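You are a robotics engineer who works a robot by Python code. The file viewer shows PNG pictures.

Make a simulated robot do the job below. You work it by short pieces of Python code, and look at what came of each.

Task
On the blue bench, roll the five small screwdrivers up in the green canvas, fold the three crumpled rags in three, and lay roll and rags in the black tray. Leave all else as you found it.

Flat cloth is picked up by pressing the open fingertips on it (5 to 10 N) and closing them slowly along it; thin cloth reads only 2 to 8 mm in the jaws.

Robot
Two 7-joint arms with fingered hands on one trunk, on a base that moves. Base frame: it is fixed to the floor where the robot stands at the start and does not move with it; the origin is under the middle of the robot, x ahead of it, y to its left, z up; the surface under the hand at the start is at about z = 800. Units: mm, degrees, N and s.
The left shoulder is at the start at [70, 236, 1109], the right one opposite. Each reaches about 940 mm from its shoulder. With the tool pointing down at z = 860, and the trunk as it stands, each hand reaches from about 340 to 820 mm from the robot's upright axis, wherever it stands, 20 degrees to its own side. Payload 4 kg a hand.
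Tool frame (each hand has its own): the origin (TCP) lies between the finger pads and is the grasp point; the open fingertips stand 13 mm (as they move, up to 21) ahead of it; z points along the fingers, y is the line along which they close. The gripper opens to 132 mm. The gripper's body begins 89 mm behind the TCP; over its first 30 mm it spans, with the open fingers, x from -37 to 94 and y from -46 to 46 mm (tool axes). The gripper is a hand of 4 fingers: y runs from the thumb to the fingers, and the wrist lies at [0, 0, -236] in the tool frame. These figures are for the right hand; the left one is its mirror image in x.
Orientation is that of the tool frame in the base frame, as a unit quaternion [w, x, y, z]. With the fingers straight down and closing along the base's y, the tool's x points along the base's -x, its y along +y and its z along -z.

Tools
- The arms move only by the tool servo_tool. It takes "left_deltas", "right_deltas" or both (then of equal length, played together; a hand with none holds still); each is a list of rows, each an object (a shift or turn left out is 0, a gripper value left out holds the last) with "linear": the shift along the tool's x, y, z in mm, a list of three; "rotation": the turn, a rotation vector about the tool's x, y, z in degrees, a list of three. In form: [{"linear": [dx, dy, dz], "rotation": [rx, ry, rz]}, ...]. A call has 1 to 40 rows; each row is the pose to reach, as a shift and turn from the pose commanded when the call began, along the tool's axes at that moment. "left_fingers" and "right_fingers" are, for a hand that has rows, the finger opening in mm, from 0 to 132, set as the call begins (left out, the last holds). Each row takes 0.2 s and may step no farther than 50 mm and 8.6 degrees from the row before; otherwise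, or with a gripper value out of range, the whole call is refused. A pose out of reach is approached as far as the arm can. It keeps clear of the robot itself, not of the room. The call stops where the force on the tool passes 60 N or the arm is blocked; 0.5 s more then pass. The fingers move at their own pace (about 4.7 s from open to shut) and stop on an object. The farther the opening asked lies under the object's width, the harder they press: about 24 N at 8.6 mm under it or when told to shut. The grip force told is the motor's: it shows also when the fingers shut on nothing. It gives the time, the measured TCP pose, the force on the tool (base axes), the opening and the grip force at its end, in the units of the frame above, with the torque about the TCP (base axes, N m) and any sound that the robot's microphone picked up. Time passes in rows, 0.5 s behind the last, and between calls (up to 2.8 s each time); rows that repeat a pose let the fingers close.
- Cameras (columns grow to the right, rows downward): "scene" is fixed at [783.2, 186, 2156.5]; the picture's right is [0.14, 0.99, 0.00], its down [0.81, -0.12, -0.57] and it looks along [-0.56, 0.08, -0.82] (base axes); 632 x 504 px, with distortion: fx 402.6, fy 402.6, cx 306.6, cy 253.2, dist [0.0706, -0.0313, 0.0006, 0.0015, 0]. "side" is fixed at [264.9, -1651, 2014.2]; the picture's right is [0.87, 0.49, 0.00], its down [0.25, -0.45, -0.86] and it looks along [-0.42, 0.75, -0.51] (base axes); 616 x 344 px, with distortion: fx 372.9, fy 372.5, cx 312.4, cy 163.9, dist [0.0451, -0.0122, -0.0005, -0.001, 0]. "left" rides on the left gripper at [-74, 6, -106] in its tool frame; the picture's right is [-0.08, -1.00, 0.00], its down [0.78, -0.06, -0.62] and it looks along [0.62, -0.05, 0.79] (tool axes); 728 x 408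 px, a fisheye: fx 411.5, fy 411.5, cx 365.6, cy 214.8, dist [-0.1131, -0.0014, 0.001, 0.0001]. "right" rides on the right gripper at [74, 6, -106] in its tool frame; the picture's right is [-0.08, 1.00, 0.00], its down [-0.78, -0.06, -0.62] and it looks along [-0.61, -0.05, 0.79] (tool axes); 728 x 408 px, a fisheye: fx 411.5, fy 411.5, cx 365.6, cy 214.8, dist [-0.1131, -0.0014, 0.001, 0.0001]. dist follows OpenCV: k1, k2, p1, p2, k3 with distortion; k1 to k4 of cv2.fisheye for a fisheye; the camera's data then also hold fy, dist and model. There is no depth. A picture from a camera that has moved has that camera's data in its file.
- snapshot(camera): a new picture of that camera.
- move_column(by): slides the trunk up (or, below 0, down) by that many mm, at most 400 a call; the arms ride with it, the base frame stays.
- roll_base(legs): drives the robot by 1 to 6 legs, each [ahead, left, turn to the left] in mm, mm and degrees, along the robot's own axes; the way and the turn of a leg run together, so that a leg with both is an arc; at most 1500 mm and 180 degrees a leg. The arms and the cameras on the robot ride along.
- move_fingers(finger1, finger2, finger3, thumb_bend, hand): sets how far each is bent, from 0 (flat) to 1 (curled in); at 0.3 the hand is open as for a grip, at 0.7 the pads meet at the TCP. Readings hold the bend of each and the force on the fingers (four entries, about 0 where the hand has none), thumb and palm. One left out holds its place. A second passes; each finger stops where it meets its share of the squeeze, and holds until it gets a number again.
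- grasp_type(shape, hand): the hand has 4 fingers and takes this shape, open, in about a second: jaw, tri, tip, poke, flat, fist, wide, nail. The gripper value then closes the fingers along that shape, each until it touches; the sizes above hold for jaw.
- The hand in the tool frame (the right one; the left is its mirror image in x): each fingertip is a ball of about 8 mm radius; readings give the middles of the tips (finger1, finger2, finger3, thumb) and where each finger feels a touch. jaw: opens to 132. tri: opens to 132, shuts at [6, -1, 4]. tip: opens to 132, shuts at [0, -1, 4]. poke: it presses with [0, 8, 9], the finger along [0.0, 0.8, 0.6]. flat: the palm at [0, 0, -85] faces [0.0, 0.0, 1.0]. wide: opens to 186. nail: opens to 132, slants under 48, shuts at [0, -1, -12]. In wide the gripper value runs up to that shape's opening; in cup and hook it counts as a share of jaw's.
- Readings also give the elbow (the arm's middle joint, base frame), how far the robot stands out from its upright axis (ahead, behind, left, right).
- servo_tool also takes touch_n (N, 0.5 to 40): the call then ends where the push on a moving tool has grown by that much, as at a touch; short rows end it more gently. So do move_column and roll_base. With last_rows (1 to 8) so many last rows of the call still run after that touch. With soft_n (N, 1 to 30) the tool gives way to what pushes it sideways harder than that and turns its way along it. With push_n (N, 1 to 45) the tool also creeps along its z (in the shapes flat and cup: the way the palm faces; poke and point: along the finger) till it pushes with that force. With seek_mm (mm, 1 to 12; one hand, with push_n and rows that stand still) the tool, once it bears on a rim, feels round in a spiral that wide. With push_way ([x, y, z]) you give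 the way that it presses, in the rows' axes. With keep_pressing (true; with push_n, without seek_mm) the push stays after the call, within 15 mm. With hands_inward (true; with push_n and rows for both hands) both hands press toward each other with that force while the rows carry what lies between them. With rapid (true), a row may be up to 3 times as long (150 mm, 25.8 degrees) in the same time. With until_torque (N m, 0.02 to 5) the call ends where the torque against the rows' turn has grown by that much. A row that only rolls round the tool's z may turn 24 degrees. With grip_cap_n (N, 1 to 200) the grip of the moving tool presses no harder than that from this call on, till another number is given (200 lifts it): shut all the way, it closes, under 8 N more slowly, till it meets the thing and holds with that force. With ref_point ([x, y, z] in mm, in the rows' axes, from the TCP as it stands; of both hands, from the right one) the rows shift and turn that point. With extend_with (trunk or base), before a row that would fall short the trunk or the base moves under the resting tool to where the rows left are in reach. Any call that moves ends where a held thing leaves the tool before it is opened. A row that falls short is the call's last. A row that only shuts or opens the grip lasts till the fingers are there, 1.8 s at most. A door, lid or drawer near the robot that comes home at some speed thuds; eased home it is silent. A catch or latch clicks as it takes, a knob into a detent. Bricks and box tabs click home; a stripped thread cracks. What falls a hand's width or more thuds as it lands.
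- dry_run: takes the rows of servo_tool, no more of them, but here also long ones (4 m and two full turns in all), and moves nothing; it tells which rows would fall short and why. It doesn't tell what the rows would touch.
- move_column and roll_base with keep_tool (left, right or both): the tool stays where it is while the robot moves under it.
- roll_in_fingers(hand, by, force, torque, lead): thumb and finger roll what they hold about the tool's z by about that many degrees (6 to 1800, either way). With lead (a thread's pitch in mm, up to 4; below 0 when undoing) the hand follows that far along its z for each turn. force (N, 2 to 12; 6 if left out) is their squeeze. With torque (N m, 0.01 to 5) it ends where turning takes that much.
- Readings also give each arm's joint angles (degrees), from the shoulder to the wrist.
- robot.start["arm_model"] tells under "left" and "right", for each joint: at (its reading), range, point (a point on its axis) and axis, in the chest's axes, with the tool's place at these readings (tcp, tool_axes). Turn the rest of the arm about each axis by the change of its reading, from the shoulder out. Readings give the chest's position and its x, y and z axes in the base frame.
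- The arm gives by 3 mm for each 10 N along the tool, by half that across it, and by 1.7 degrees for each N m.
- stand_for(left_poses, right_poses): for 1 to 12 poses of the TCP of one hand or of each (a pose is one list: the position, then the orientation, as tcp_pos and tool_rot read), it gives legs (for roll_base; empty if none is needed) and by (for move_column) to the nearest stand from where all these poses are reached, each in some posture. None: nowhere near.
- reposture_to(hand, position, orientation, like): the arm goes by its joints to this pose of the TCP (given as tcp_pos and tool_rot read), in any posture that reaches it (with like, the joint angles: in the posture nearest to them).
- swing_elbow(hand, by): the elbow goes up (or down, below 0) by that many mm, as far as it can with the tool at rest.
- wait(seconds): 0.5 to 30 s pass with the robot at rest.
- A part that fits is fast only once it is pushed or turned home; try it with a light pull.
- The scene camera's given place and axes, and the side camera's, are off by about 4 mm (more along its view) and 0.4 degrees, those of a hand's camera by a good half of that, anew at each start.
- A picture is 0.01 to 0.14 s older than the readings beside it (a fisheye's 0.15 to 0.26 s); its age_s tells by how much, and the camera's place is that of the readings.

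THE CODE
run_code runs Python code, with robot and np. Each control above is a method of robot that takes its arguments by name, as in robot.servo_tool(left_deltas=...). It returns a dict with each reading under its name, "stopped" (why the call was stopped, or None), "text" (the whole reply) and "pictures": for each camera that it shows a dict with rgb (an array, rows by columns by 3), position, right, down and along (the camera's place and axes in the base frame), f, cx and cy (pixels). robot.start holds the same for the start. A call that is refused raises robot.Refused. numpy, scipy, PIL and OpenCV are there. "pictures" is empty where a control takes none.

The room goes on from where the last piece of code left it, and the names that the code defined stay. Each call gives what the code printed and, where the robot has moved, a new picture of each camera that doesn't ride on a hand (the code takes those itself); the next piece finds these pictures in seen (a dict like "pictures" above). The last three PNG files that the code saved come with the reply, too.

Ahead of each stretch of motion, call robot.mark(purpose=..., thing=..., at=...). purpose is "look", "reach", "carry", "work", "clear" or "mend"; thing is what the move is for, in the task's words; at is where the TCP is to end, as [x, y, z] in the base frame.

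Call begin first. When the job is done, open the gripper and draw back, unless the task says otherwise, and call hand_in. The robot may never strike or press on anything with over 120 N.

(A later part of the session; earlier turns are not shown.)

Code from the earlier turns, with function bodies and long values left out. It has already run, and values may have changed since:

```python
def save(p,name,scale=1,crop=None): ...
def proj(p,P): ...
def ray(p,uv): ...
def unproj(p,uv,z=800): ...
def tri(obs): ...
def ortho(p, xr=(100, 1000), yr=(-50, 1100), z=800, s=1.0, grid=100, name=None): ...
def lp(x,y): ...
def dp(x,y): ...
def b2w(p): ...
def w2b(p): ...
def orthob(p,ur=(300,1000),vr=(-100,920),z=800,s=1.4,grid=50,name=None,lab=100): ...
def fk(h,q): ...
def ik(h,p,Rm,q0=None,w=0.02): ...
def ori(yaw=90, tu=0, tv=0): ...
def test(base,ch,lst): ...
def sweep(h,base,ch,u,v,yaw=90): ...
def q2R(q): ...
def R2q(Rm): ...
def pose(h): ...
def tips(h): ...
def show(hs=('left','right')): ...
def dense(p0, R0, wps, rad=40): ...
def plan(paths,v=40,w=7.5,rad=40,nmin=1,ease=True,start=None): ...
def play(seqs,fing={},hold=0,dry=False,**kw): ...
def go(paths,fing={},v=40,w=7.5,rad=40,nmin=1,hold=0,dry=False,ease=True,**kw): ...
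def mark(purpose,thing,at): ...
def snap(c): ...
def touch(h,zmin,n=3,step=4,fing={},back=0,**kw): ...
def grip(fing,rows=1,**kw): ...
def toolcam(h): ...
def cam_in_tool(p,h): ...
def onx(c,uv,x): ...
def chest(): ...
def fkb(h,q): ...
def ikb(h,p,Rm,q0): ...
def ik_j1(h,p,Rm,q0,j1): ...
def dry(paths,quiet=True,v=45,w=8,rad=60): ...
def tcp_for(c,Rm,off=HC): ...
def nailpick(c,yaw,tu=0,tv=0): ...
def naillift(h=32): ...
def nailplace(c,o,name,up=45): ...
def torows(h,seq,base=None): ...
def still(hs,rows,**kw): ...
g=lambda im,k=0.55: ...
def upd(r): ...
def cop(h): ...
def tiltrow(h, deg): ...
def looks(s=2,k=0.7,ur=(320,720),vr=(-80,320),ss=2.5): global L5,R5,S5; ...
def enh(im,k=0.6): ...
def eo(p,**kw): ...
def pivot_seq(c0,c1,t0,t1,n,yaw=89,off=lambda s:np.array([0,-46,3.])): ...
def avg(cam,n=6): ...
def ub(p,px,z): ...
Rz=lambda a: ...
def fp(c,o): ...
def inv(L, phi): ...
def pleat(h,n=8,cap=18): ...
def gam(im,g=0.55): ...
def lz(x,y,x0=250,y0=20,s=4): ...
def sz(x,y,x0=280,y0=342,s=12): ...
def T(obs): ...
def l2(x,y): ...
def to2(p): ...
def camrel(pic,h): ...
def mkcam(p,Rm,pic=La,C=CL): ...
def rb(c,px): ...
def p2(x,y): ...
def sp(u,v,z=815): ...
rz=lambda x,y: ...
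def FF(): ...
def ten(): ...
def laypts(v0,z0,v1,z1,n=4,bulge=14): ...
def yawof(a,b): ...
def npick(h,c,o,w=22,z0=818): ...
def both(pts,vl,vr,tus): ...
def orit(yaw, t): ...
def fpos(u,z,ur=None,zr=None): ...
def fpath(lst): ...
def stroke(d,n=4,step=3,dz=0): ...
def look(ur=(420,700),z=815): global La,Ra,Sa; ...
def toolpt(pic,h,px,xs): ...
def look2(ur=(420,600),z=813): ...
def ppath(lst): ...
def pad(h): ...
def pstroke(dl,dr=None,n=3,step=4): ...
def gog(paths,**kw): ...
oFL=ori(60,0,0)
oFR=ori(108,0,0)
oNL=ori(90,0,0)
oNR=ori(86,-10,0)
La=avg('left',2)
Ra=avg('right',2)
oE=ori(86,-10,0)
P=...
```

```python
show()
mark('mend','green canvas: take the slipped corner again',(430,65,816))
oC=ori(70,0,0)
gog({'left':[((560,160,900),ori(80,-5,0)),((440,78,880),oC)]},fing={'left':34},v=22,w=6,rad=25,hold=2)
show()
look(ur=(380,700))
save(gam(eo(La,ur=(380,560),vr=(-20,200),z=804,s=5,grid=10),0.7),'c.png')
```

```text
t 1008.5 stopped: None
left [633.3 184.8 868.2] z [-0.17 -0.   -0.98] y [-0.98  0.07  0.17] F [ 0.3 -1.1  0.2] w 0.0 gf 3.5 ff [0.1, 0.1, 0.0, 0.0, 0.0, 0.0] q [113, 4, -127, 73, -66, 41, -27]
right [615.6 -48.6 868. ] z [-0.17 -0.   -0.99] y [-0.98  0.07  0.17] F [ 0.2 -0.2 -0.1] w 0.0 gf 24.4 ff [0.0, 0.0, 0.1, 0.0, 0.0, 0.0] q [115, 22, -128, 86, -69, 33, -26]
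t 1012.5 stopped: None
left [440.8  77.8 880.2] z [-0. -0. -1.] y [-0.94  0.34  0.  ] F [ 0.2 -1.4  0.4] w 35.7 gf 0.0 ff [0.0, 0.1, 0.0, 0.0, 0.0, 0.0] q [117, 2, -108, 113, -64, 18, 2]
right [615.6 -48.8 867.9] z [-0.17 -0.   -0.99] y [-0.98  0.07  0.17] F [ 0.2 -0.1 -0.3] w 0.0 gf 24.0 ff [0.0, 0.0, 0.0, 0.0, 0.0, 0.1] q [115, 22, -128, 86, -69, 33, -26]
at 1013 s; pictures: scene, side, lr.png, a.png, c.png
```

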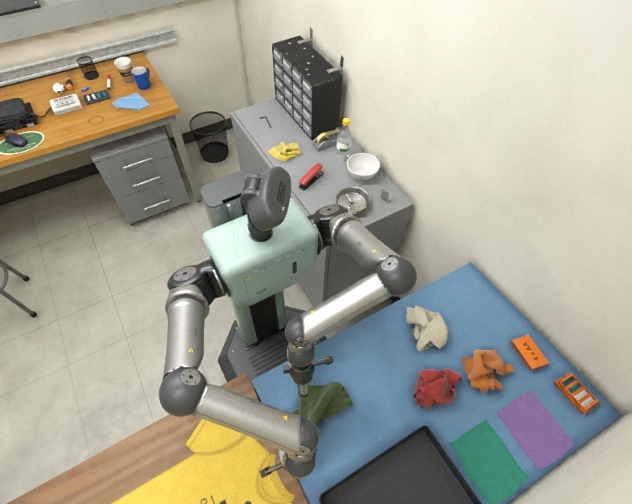

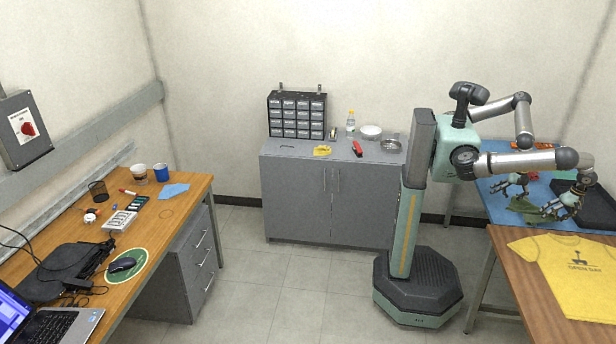

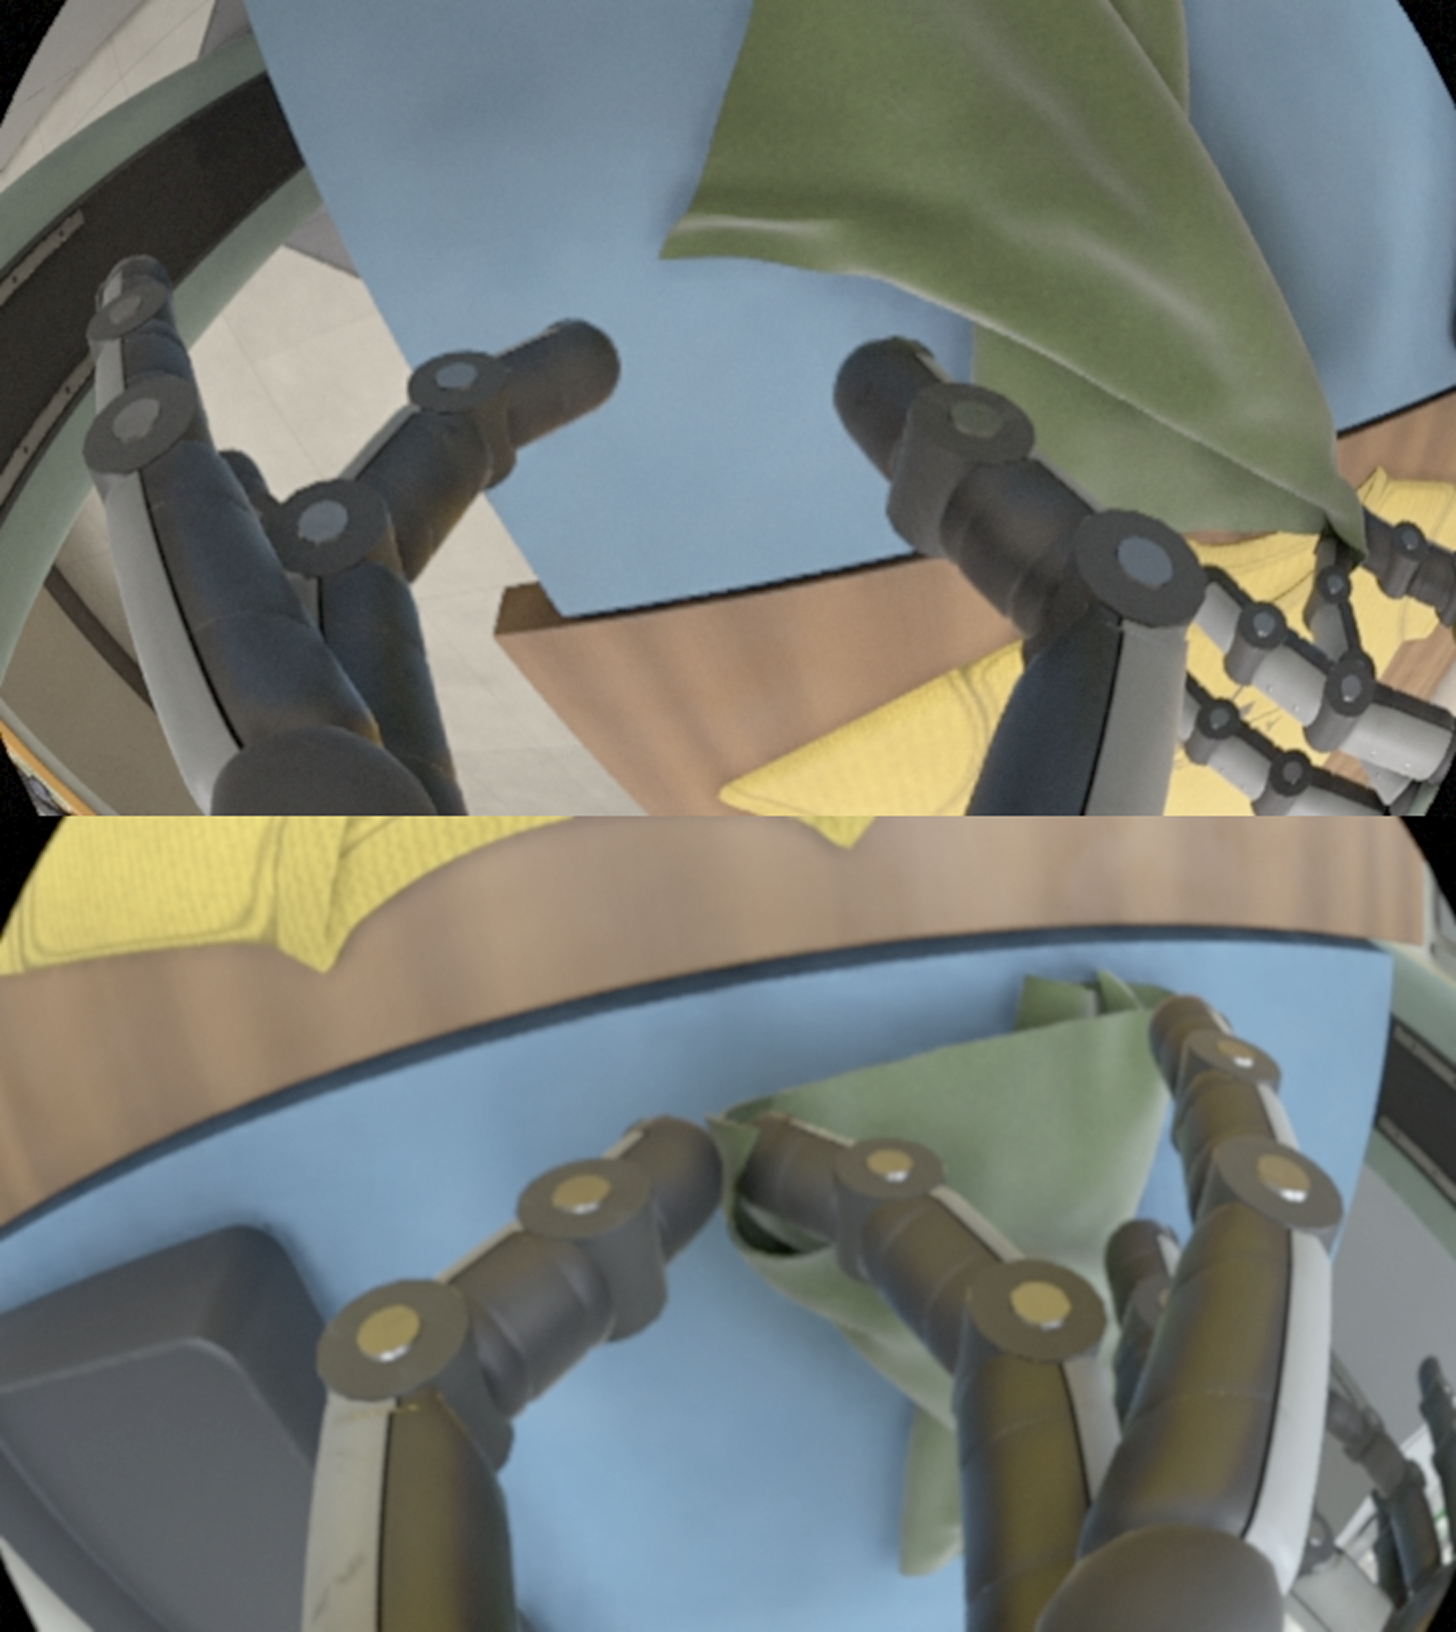

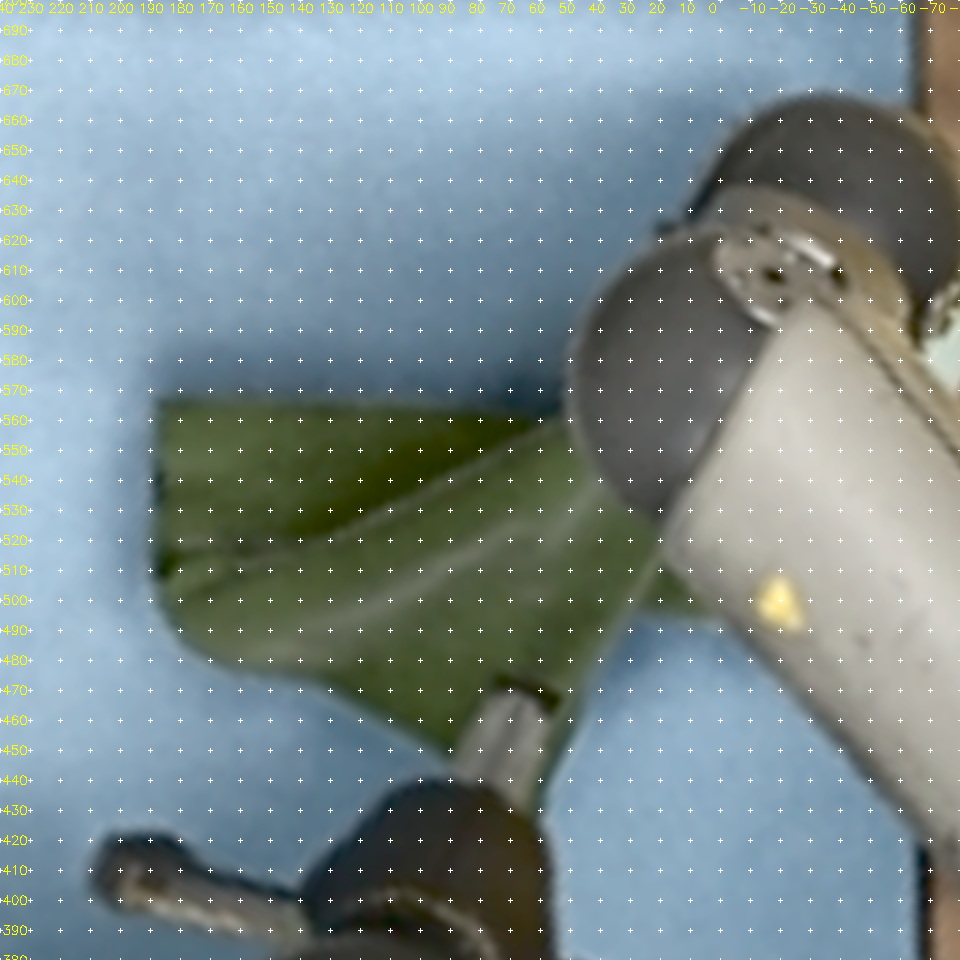

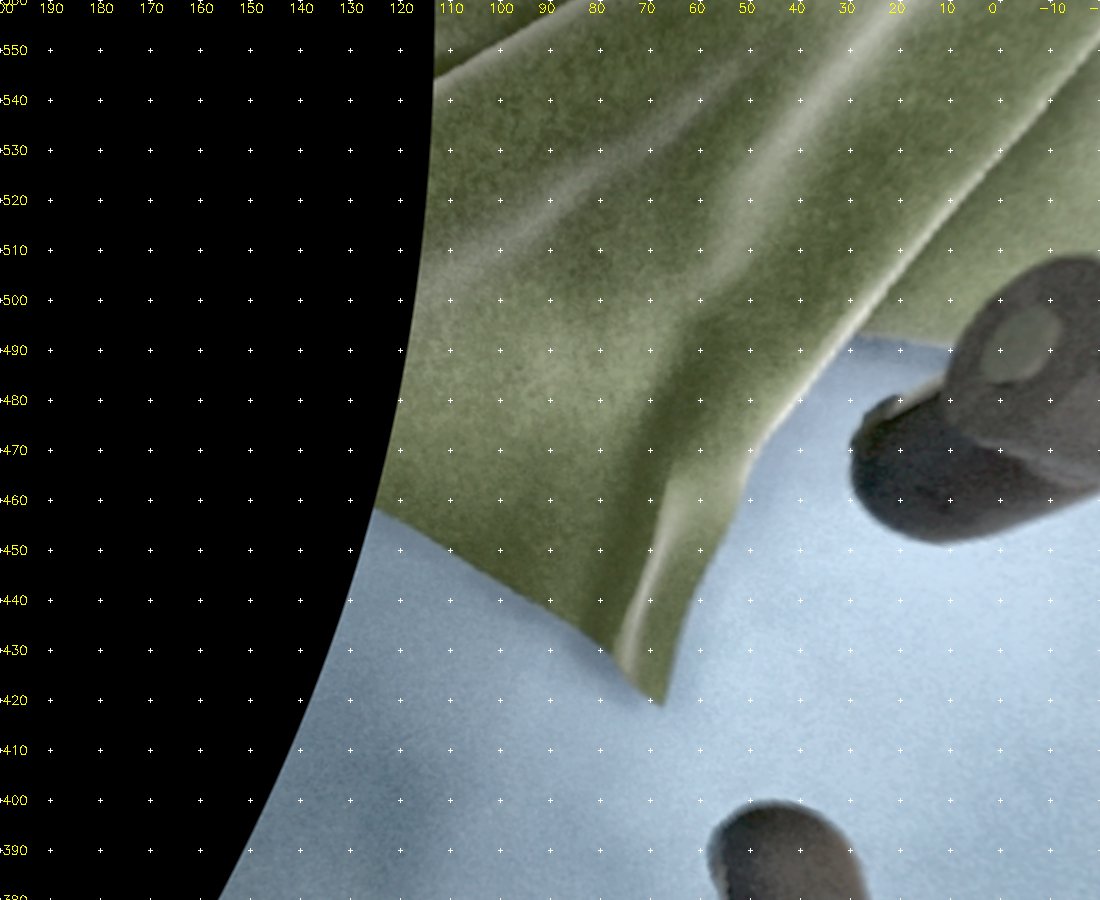

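```python
oC=ori(160,0,0)
gog({'left':[((438,75,850),ori(140,0,0)),((437,73,830),oC),((437,73,817),oC)]},v=10,w=7,rad=8)
pleat('left',6,24)
snap('left');La=avg('left',2)
save(gam(La['rgb'],0.65),'l.png',2)
```

```text
cop [6. 9.] F [-1.4, -0.1, 8.4]
t 1020.9 stopped: None
left [435.6  72.3 813.8] z [ 0.    0.01 -1.  ] y [-0.34 -0.94 -0.01] F [-1.6 -0.8  4.1] w 7.6 gf 24.1 ff [0.0, 0.0, 0.0, 0.0, 0.1, 0.0] q [106, 0, -108, 110, -68, 8, 90]
at 1021 s; pictures: scene, side, l.png
```

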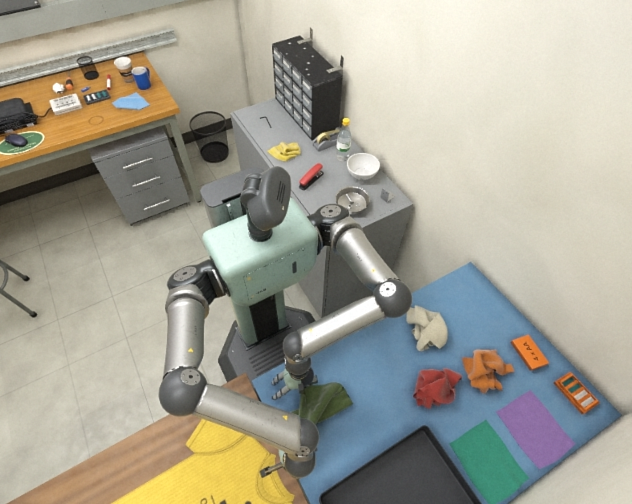

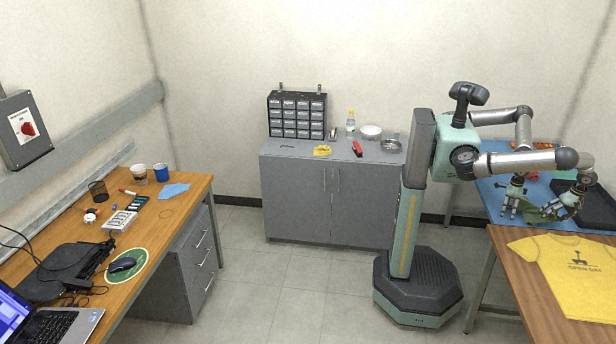

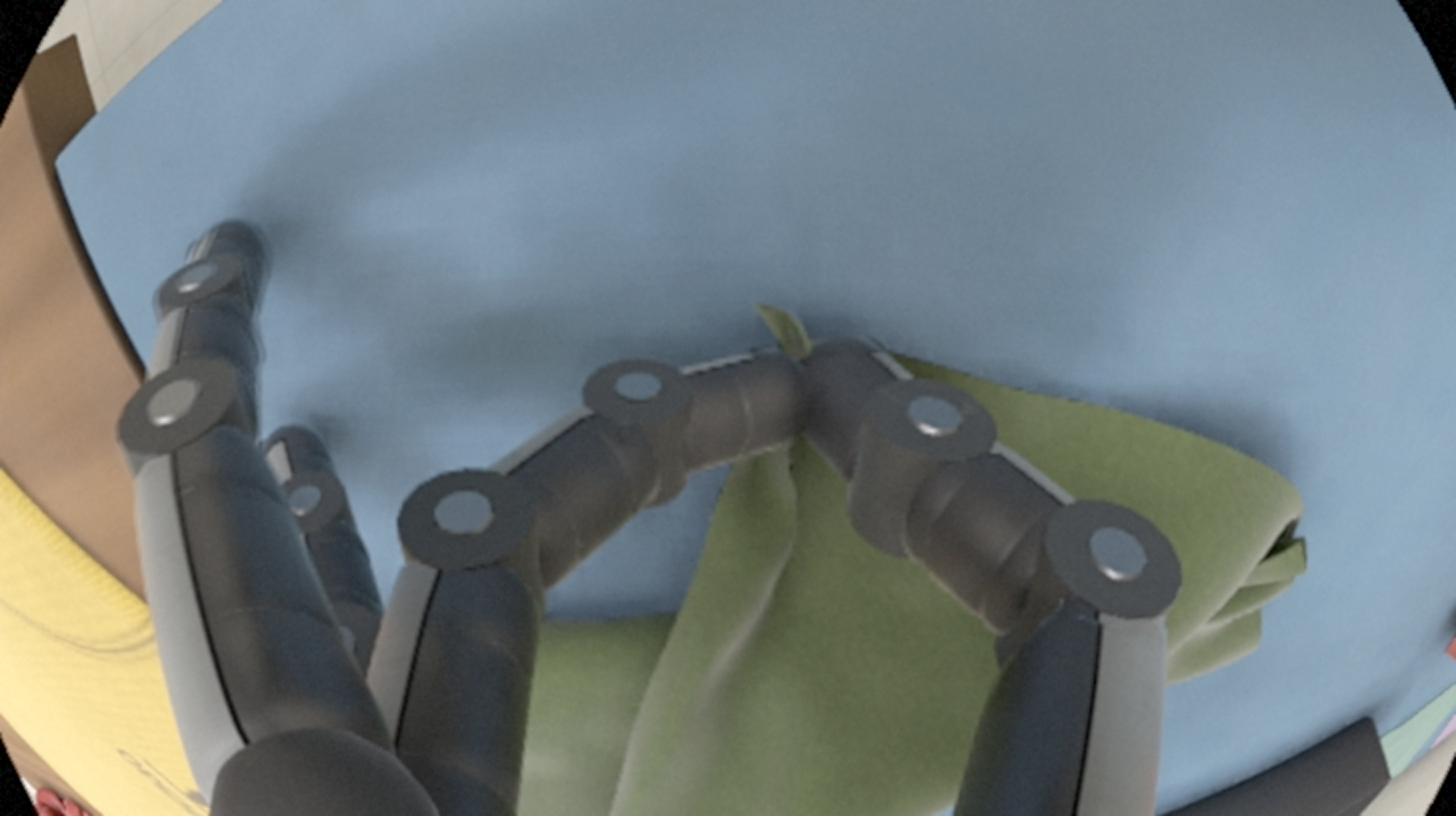

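```python
mark('work','roll the screwdrivers up in the canvas: outer turn',(630,180,866))
gog({'left':[((445,80,850),ori(152,0,0)),((470,105,895),ori(135,0,0)),((535,150,930),ori(110,-4,0)),((592,173,902),ori(92,-8,0)),((622,180,868),oE)]},v=12,w=5,rad=20,hold=2)
show();print(ten())
look(ur=(420,700))
```

```text
t 1027.0 stopped: None
left [622.7 181.2 865.3] z [-0.17 -0.   -0.98] y [-0.98  0.06  0.17] F [-0.2 -1.2 -0.1] w 5.3 gf 24.0 ff [0.1, 0.0, 0.1, 0.1, 0.0, 0.0] q [115, 4, -129, 77, -62, 42, -22]
right [615.5 -48.7 868.1] z [-0.17 -0.   -0.99] y [-0.98  0.07  0.17] F [ 0.1 -0.3  0. ] w 0.0 gf 24.2 ff [0.0, 0.0, 0.0, 0.0, 0.0, 0.0] q [115, 22, -128, 86, -69, 33, -26]
(array([ 0. , -1.2, -0.1]), array([ 0.2, -0.2, -0. ]))
at 1028 s; pictures: scene, side, lr.png, a.png
```

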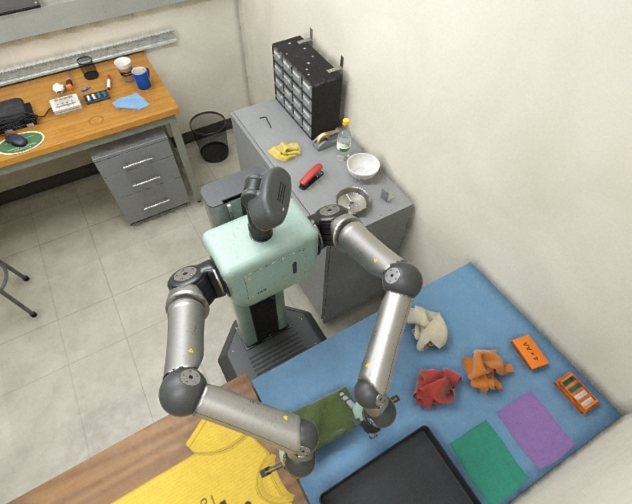

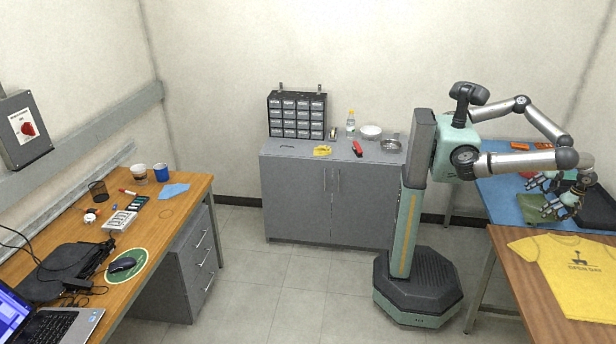

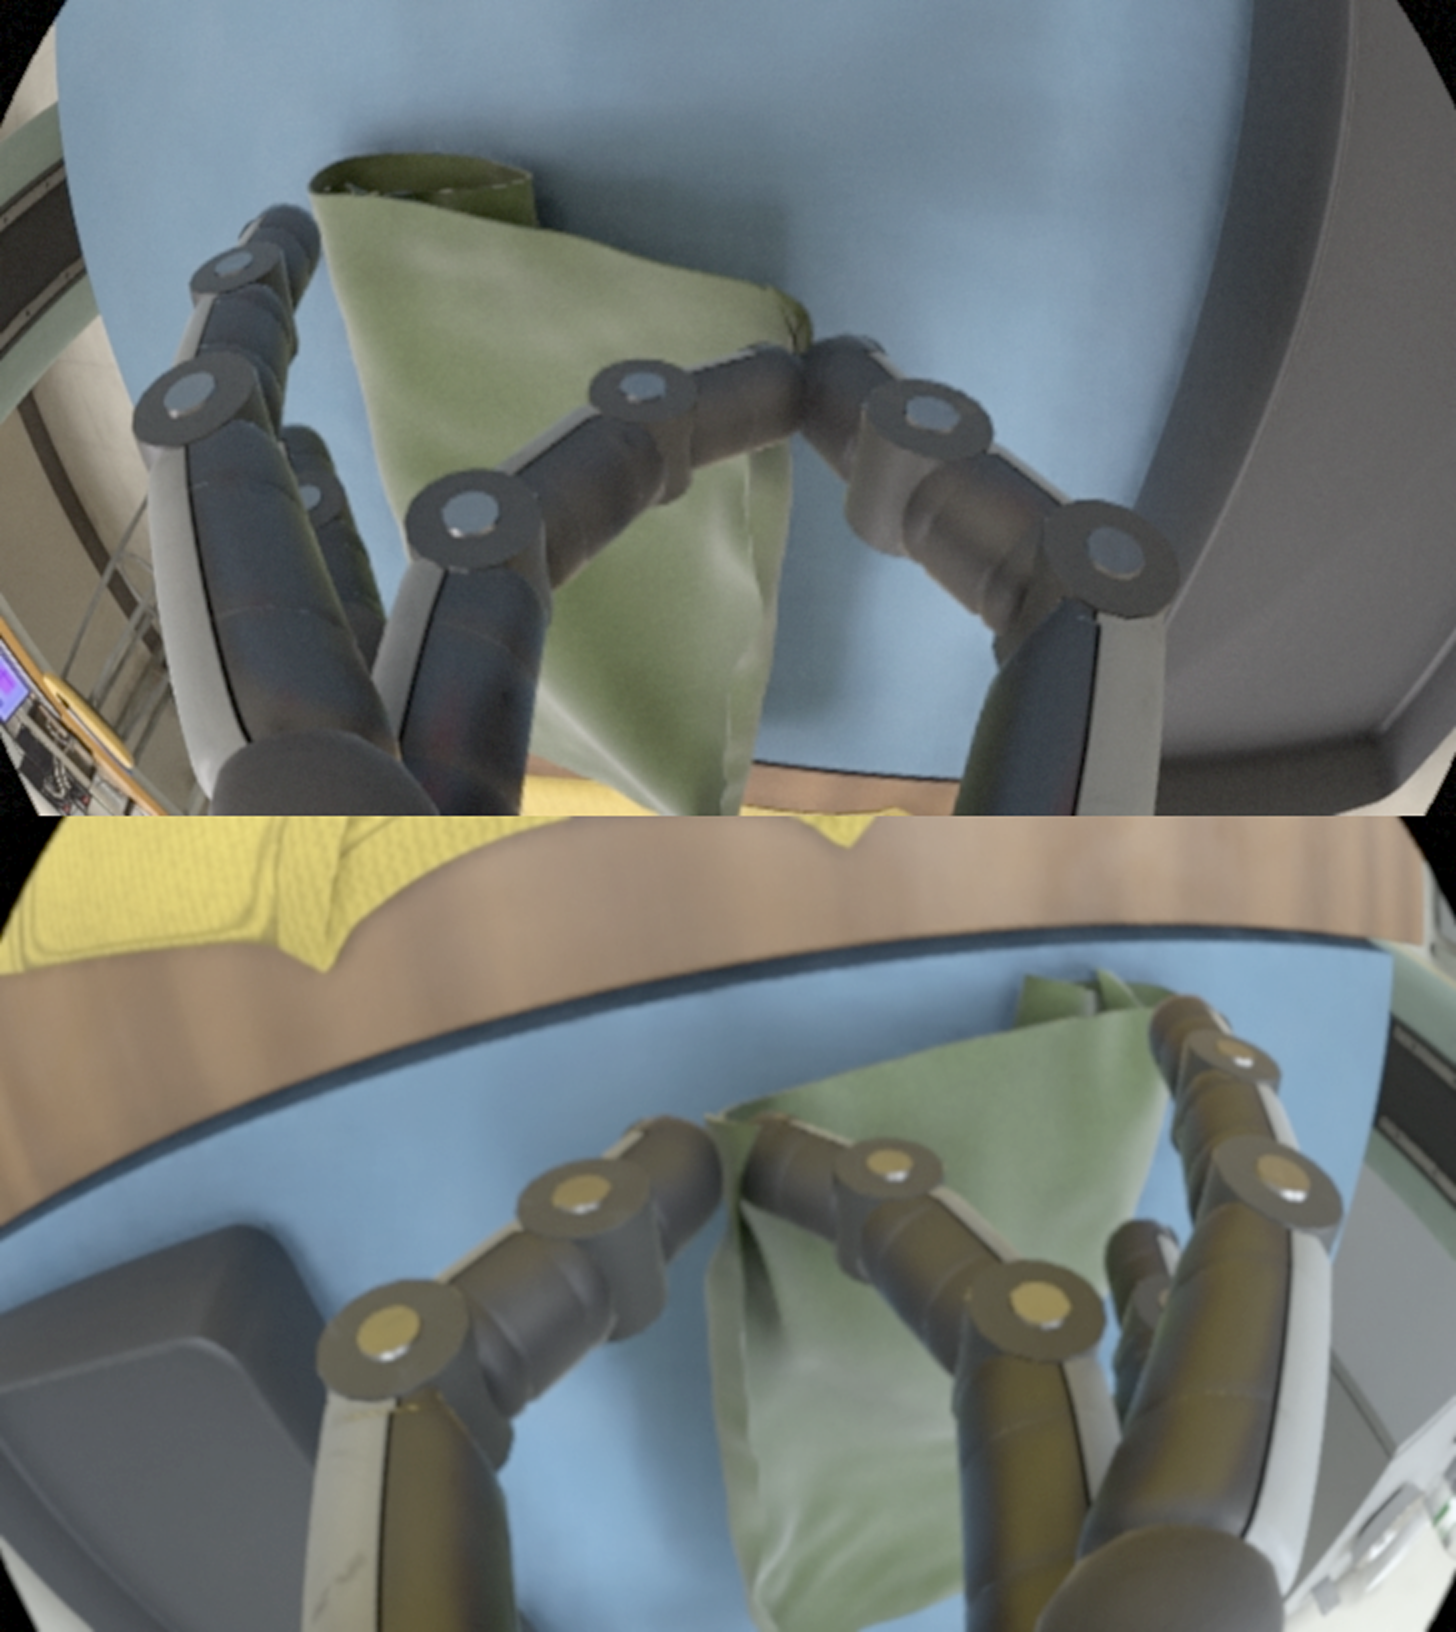

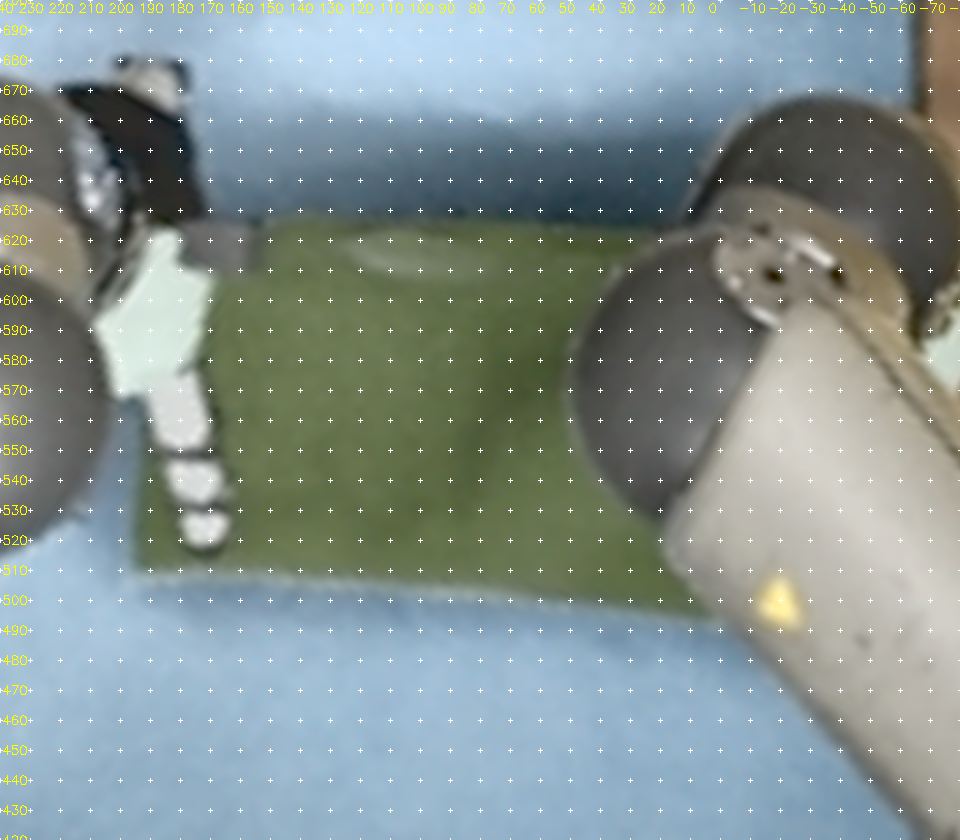

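```python
show()
look(ur=(440,760),z=815)
```

```text
t 1027.0 stopped: None
left [622.7 181.2 865.3] z [-0.17 -0.   -0.98] y [-0.98  0.06  0.17] F [-0.2 -1.2 -0.1] w 5.3 gf 24.0 ff [0.1, 0.0, 0.1, 0.1, 0.0, 0.0] q [115, 4, -129, 77, -62, 42, -22]
right [615.5 -48.7 868.1] z [-0.17 -0.   -0.99] y [-0.98  0.07  0.17] F [ 0.1 -0.3  0. ] w 0.0 gf 24.2 ff [0.0, 0.0, 0.0, 0.0, 0.0, 0.0] q [115, 22, -128, 86, -69, 33, -26]
at 1031 s; pictures: lr.png, a.png
```

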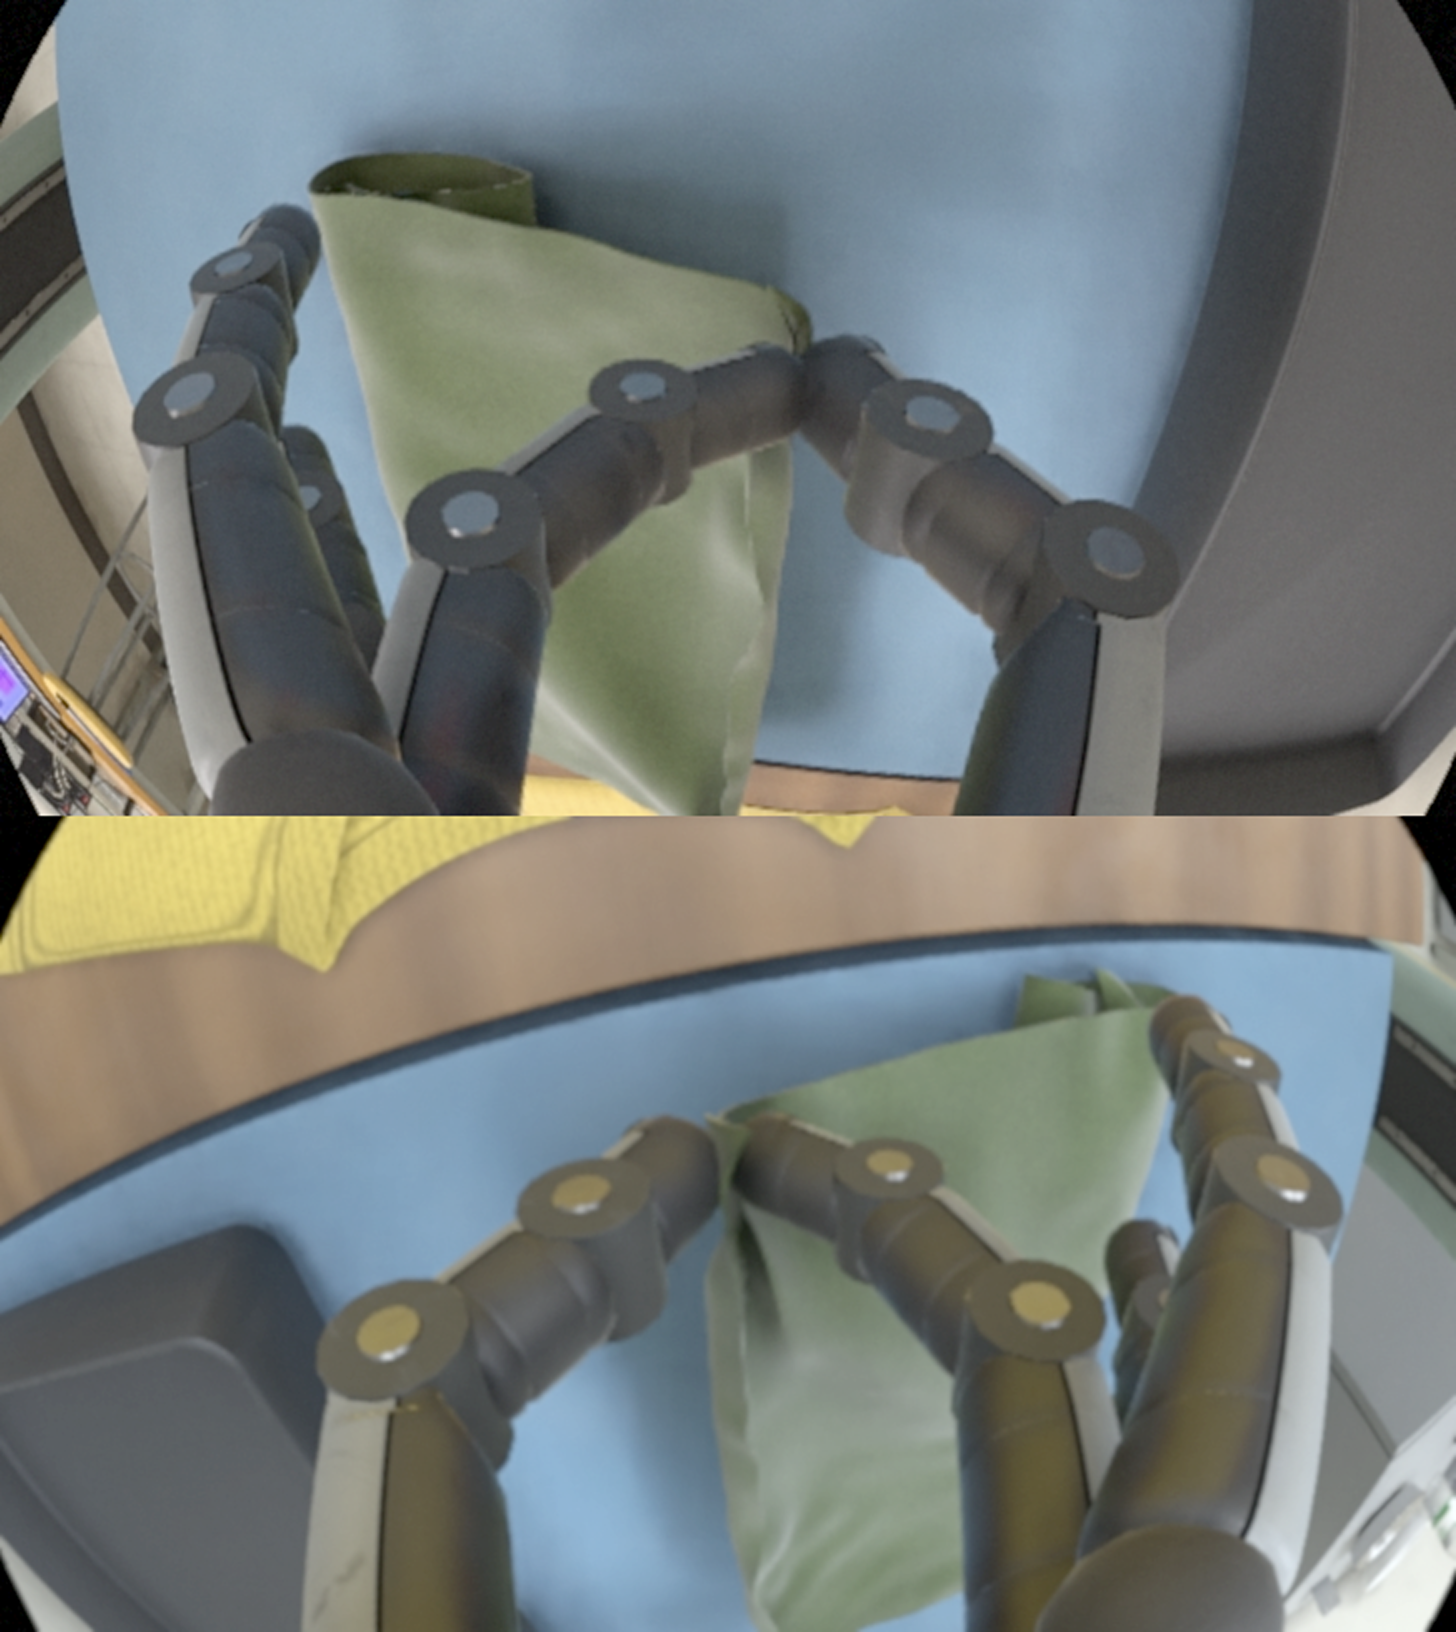

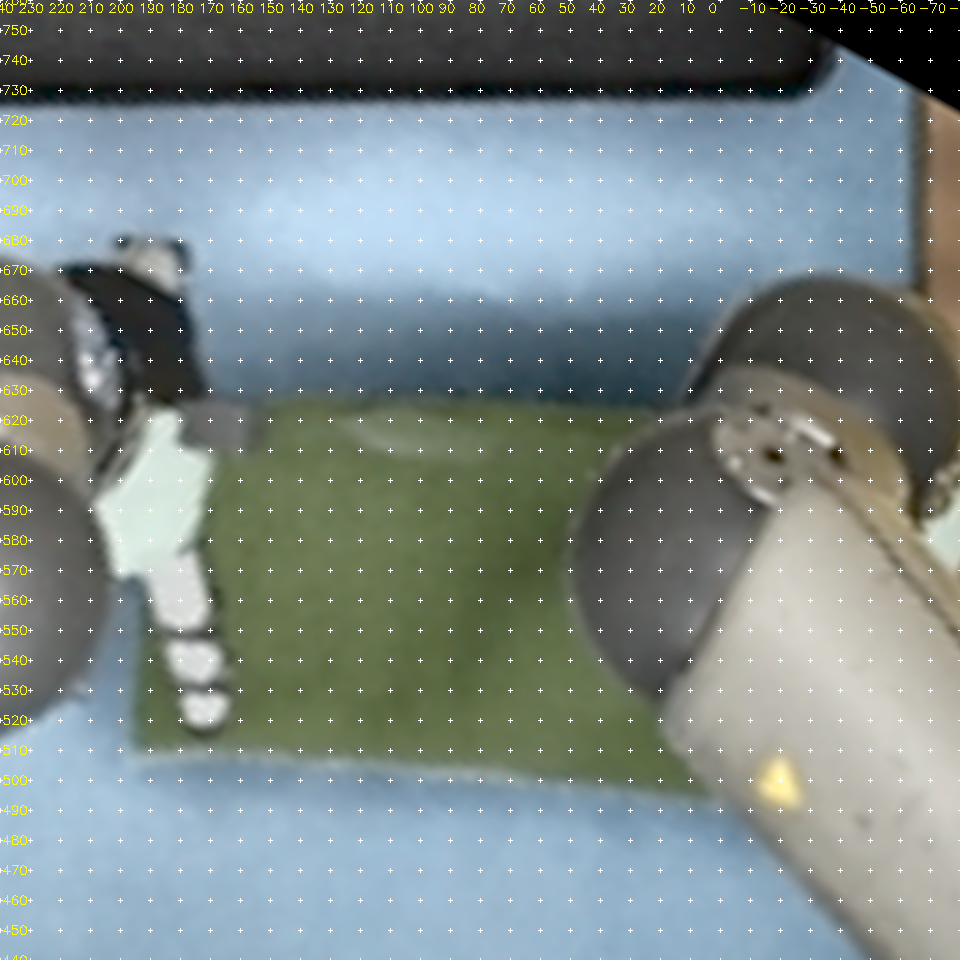

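```python
mark('work','green canvas',(638,181,834))
r=gog({'left':[((633,181,848),oE),((638,181,832),oE)],'right':[((624,-49,850),oE),((629,-49,833),oE)]},v=12)
show()
look(ur=(440,760),z=815)
```

```text
t 1032.8 stopped: None
left [638.1 181.3 831.4] z [-0.17  0.   -0.98] y [-0.98  0.07  0.17] F [-0.3 -1.1 -0.2] w 5.3 gf 24.1 ff [0.0, 0.0, 0.0, 0.1, 0.0, 0.1] q [109, 2, -130, 70, -63, 40, -26]
right [629.1 -48.9 832.7] z [-0.18  0.   -0.98] y [-0.98  0.07  0.18] F [ 0.4 -0.1  0.4] w 0.0 gf 23.8 ff [0.0, 0.1, 0.0, 0.0, 0.1, 0.1] q [111, 20, -129, 81, -67, 33, -28]
at 1034 s; pictures: scene, side, lr.png, a.png
```

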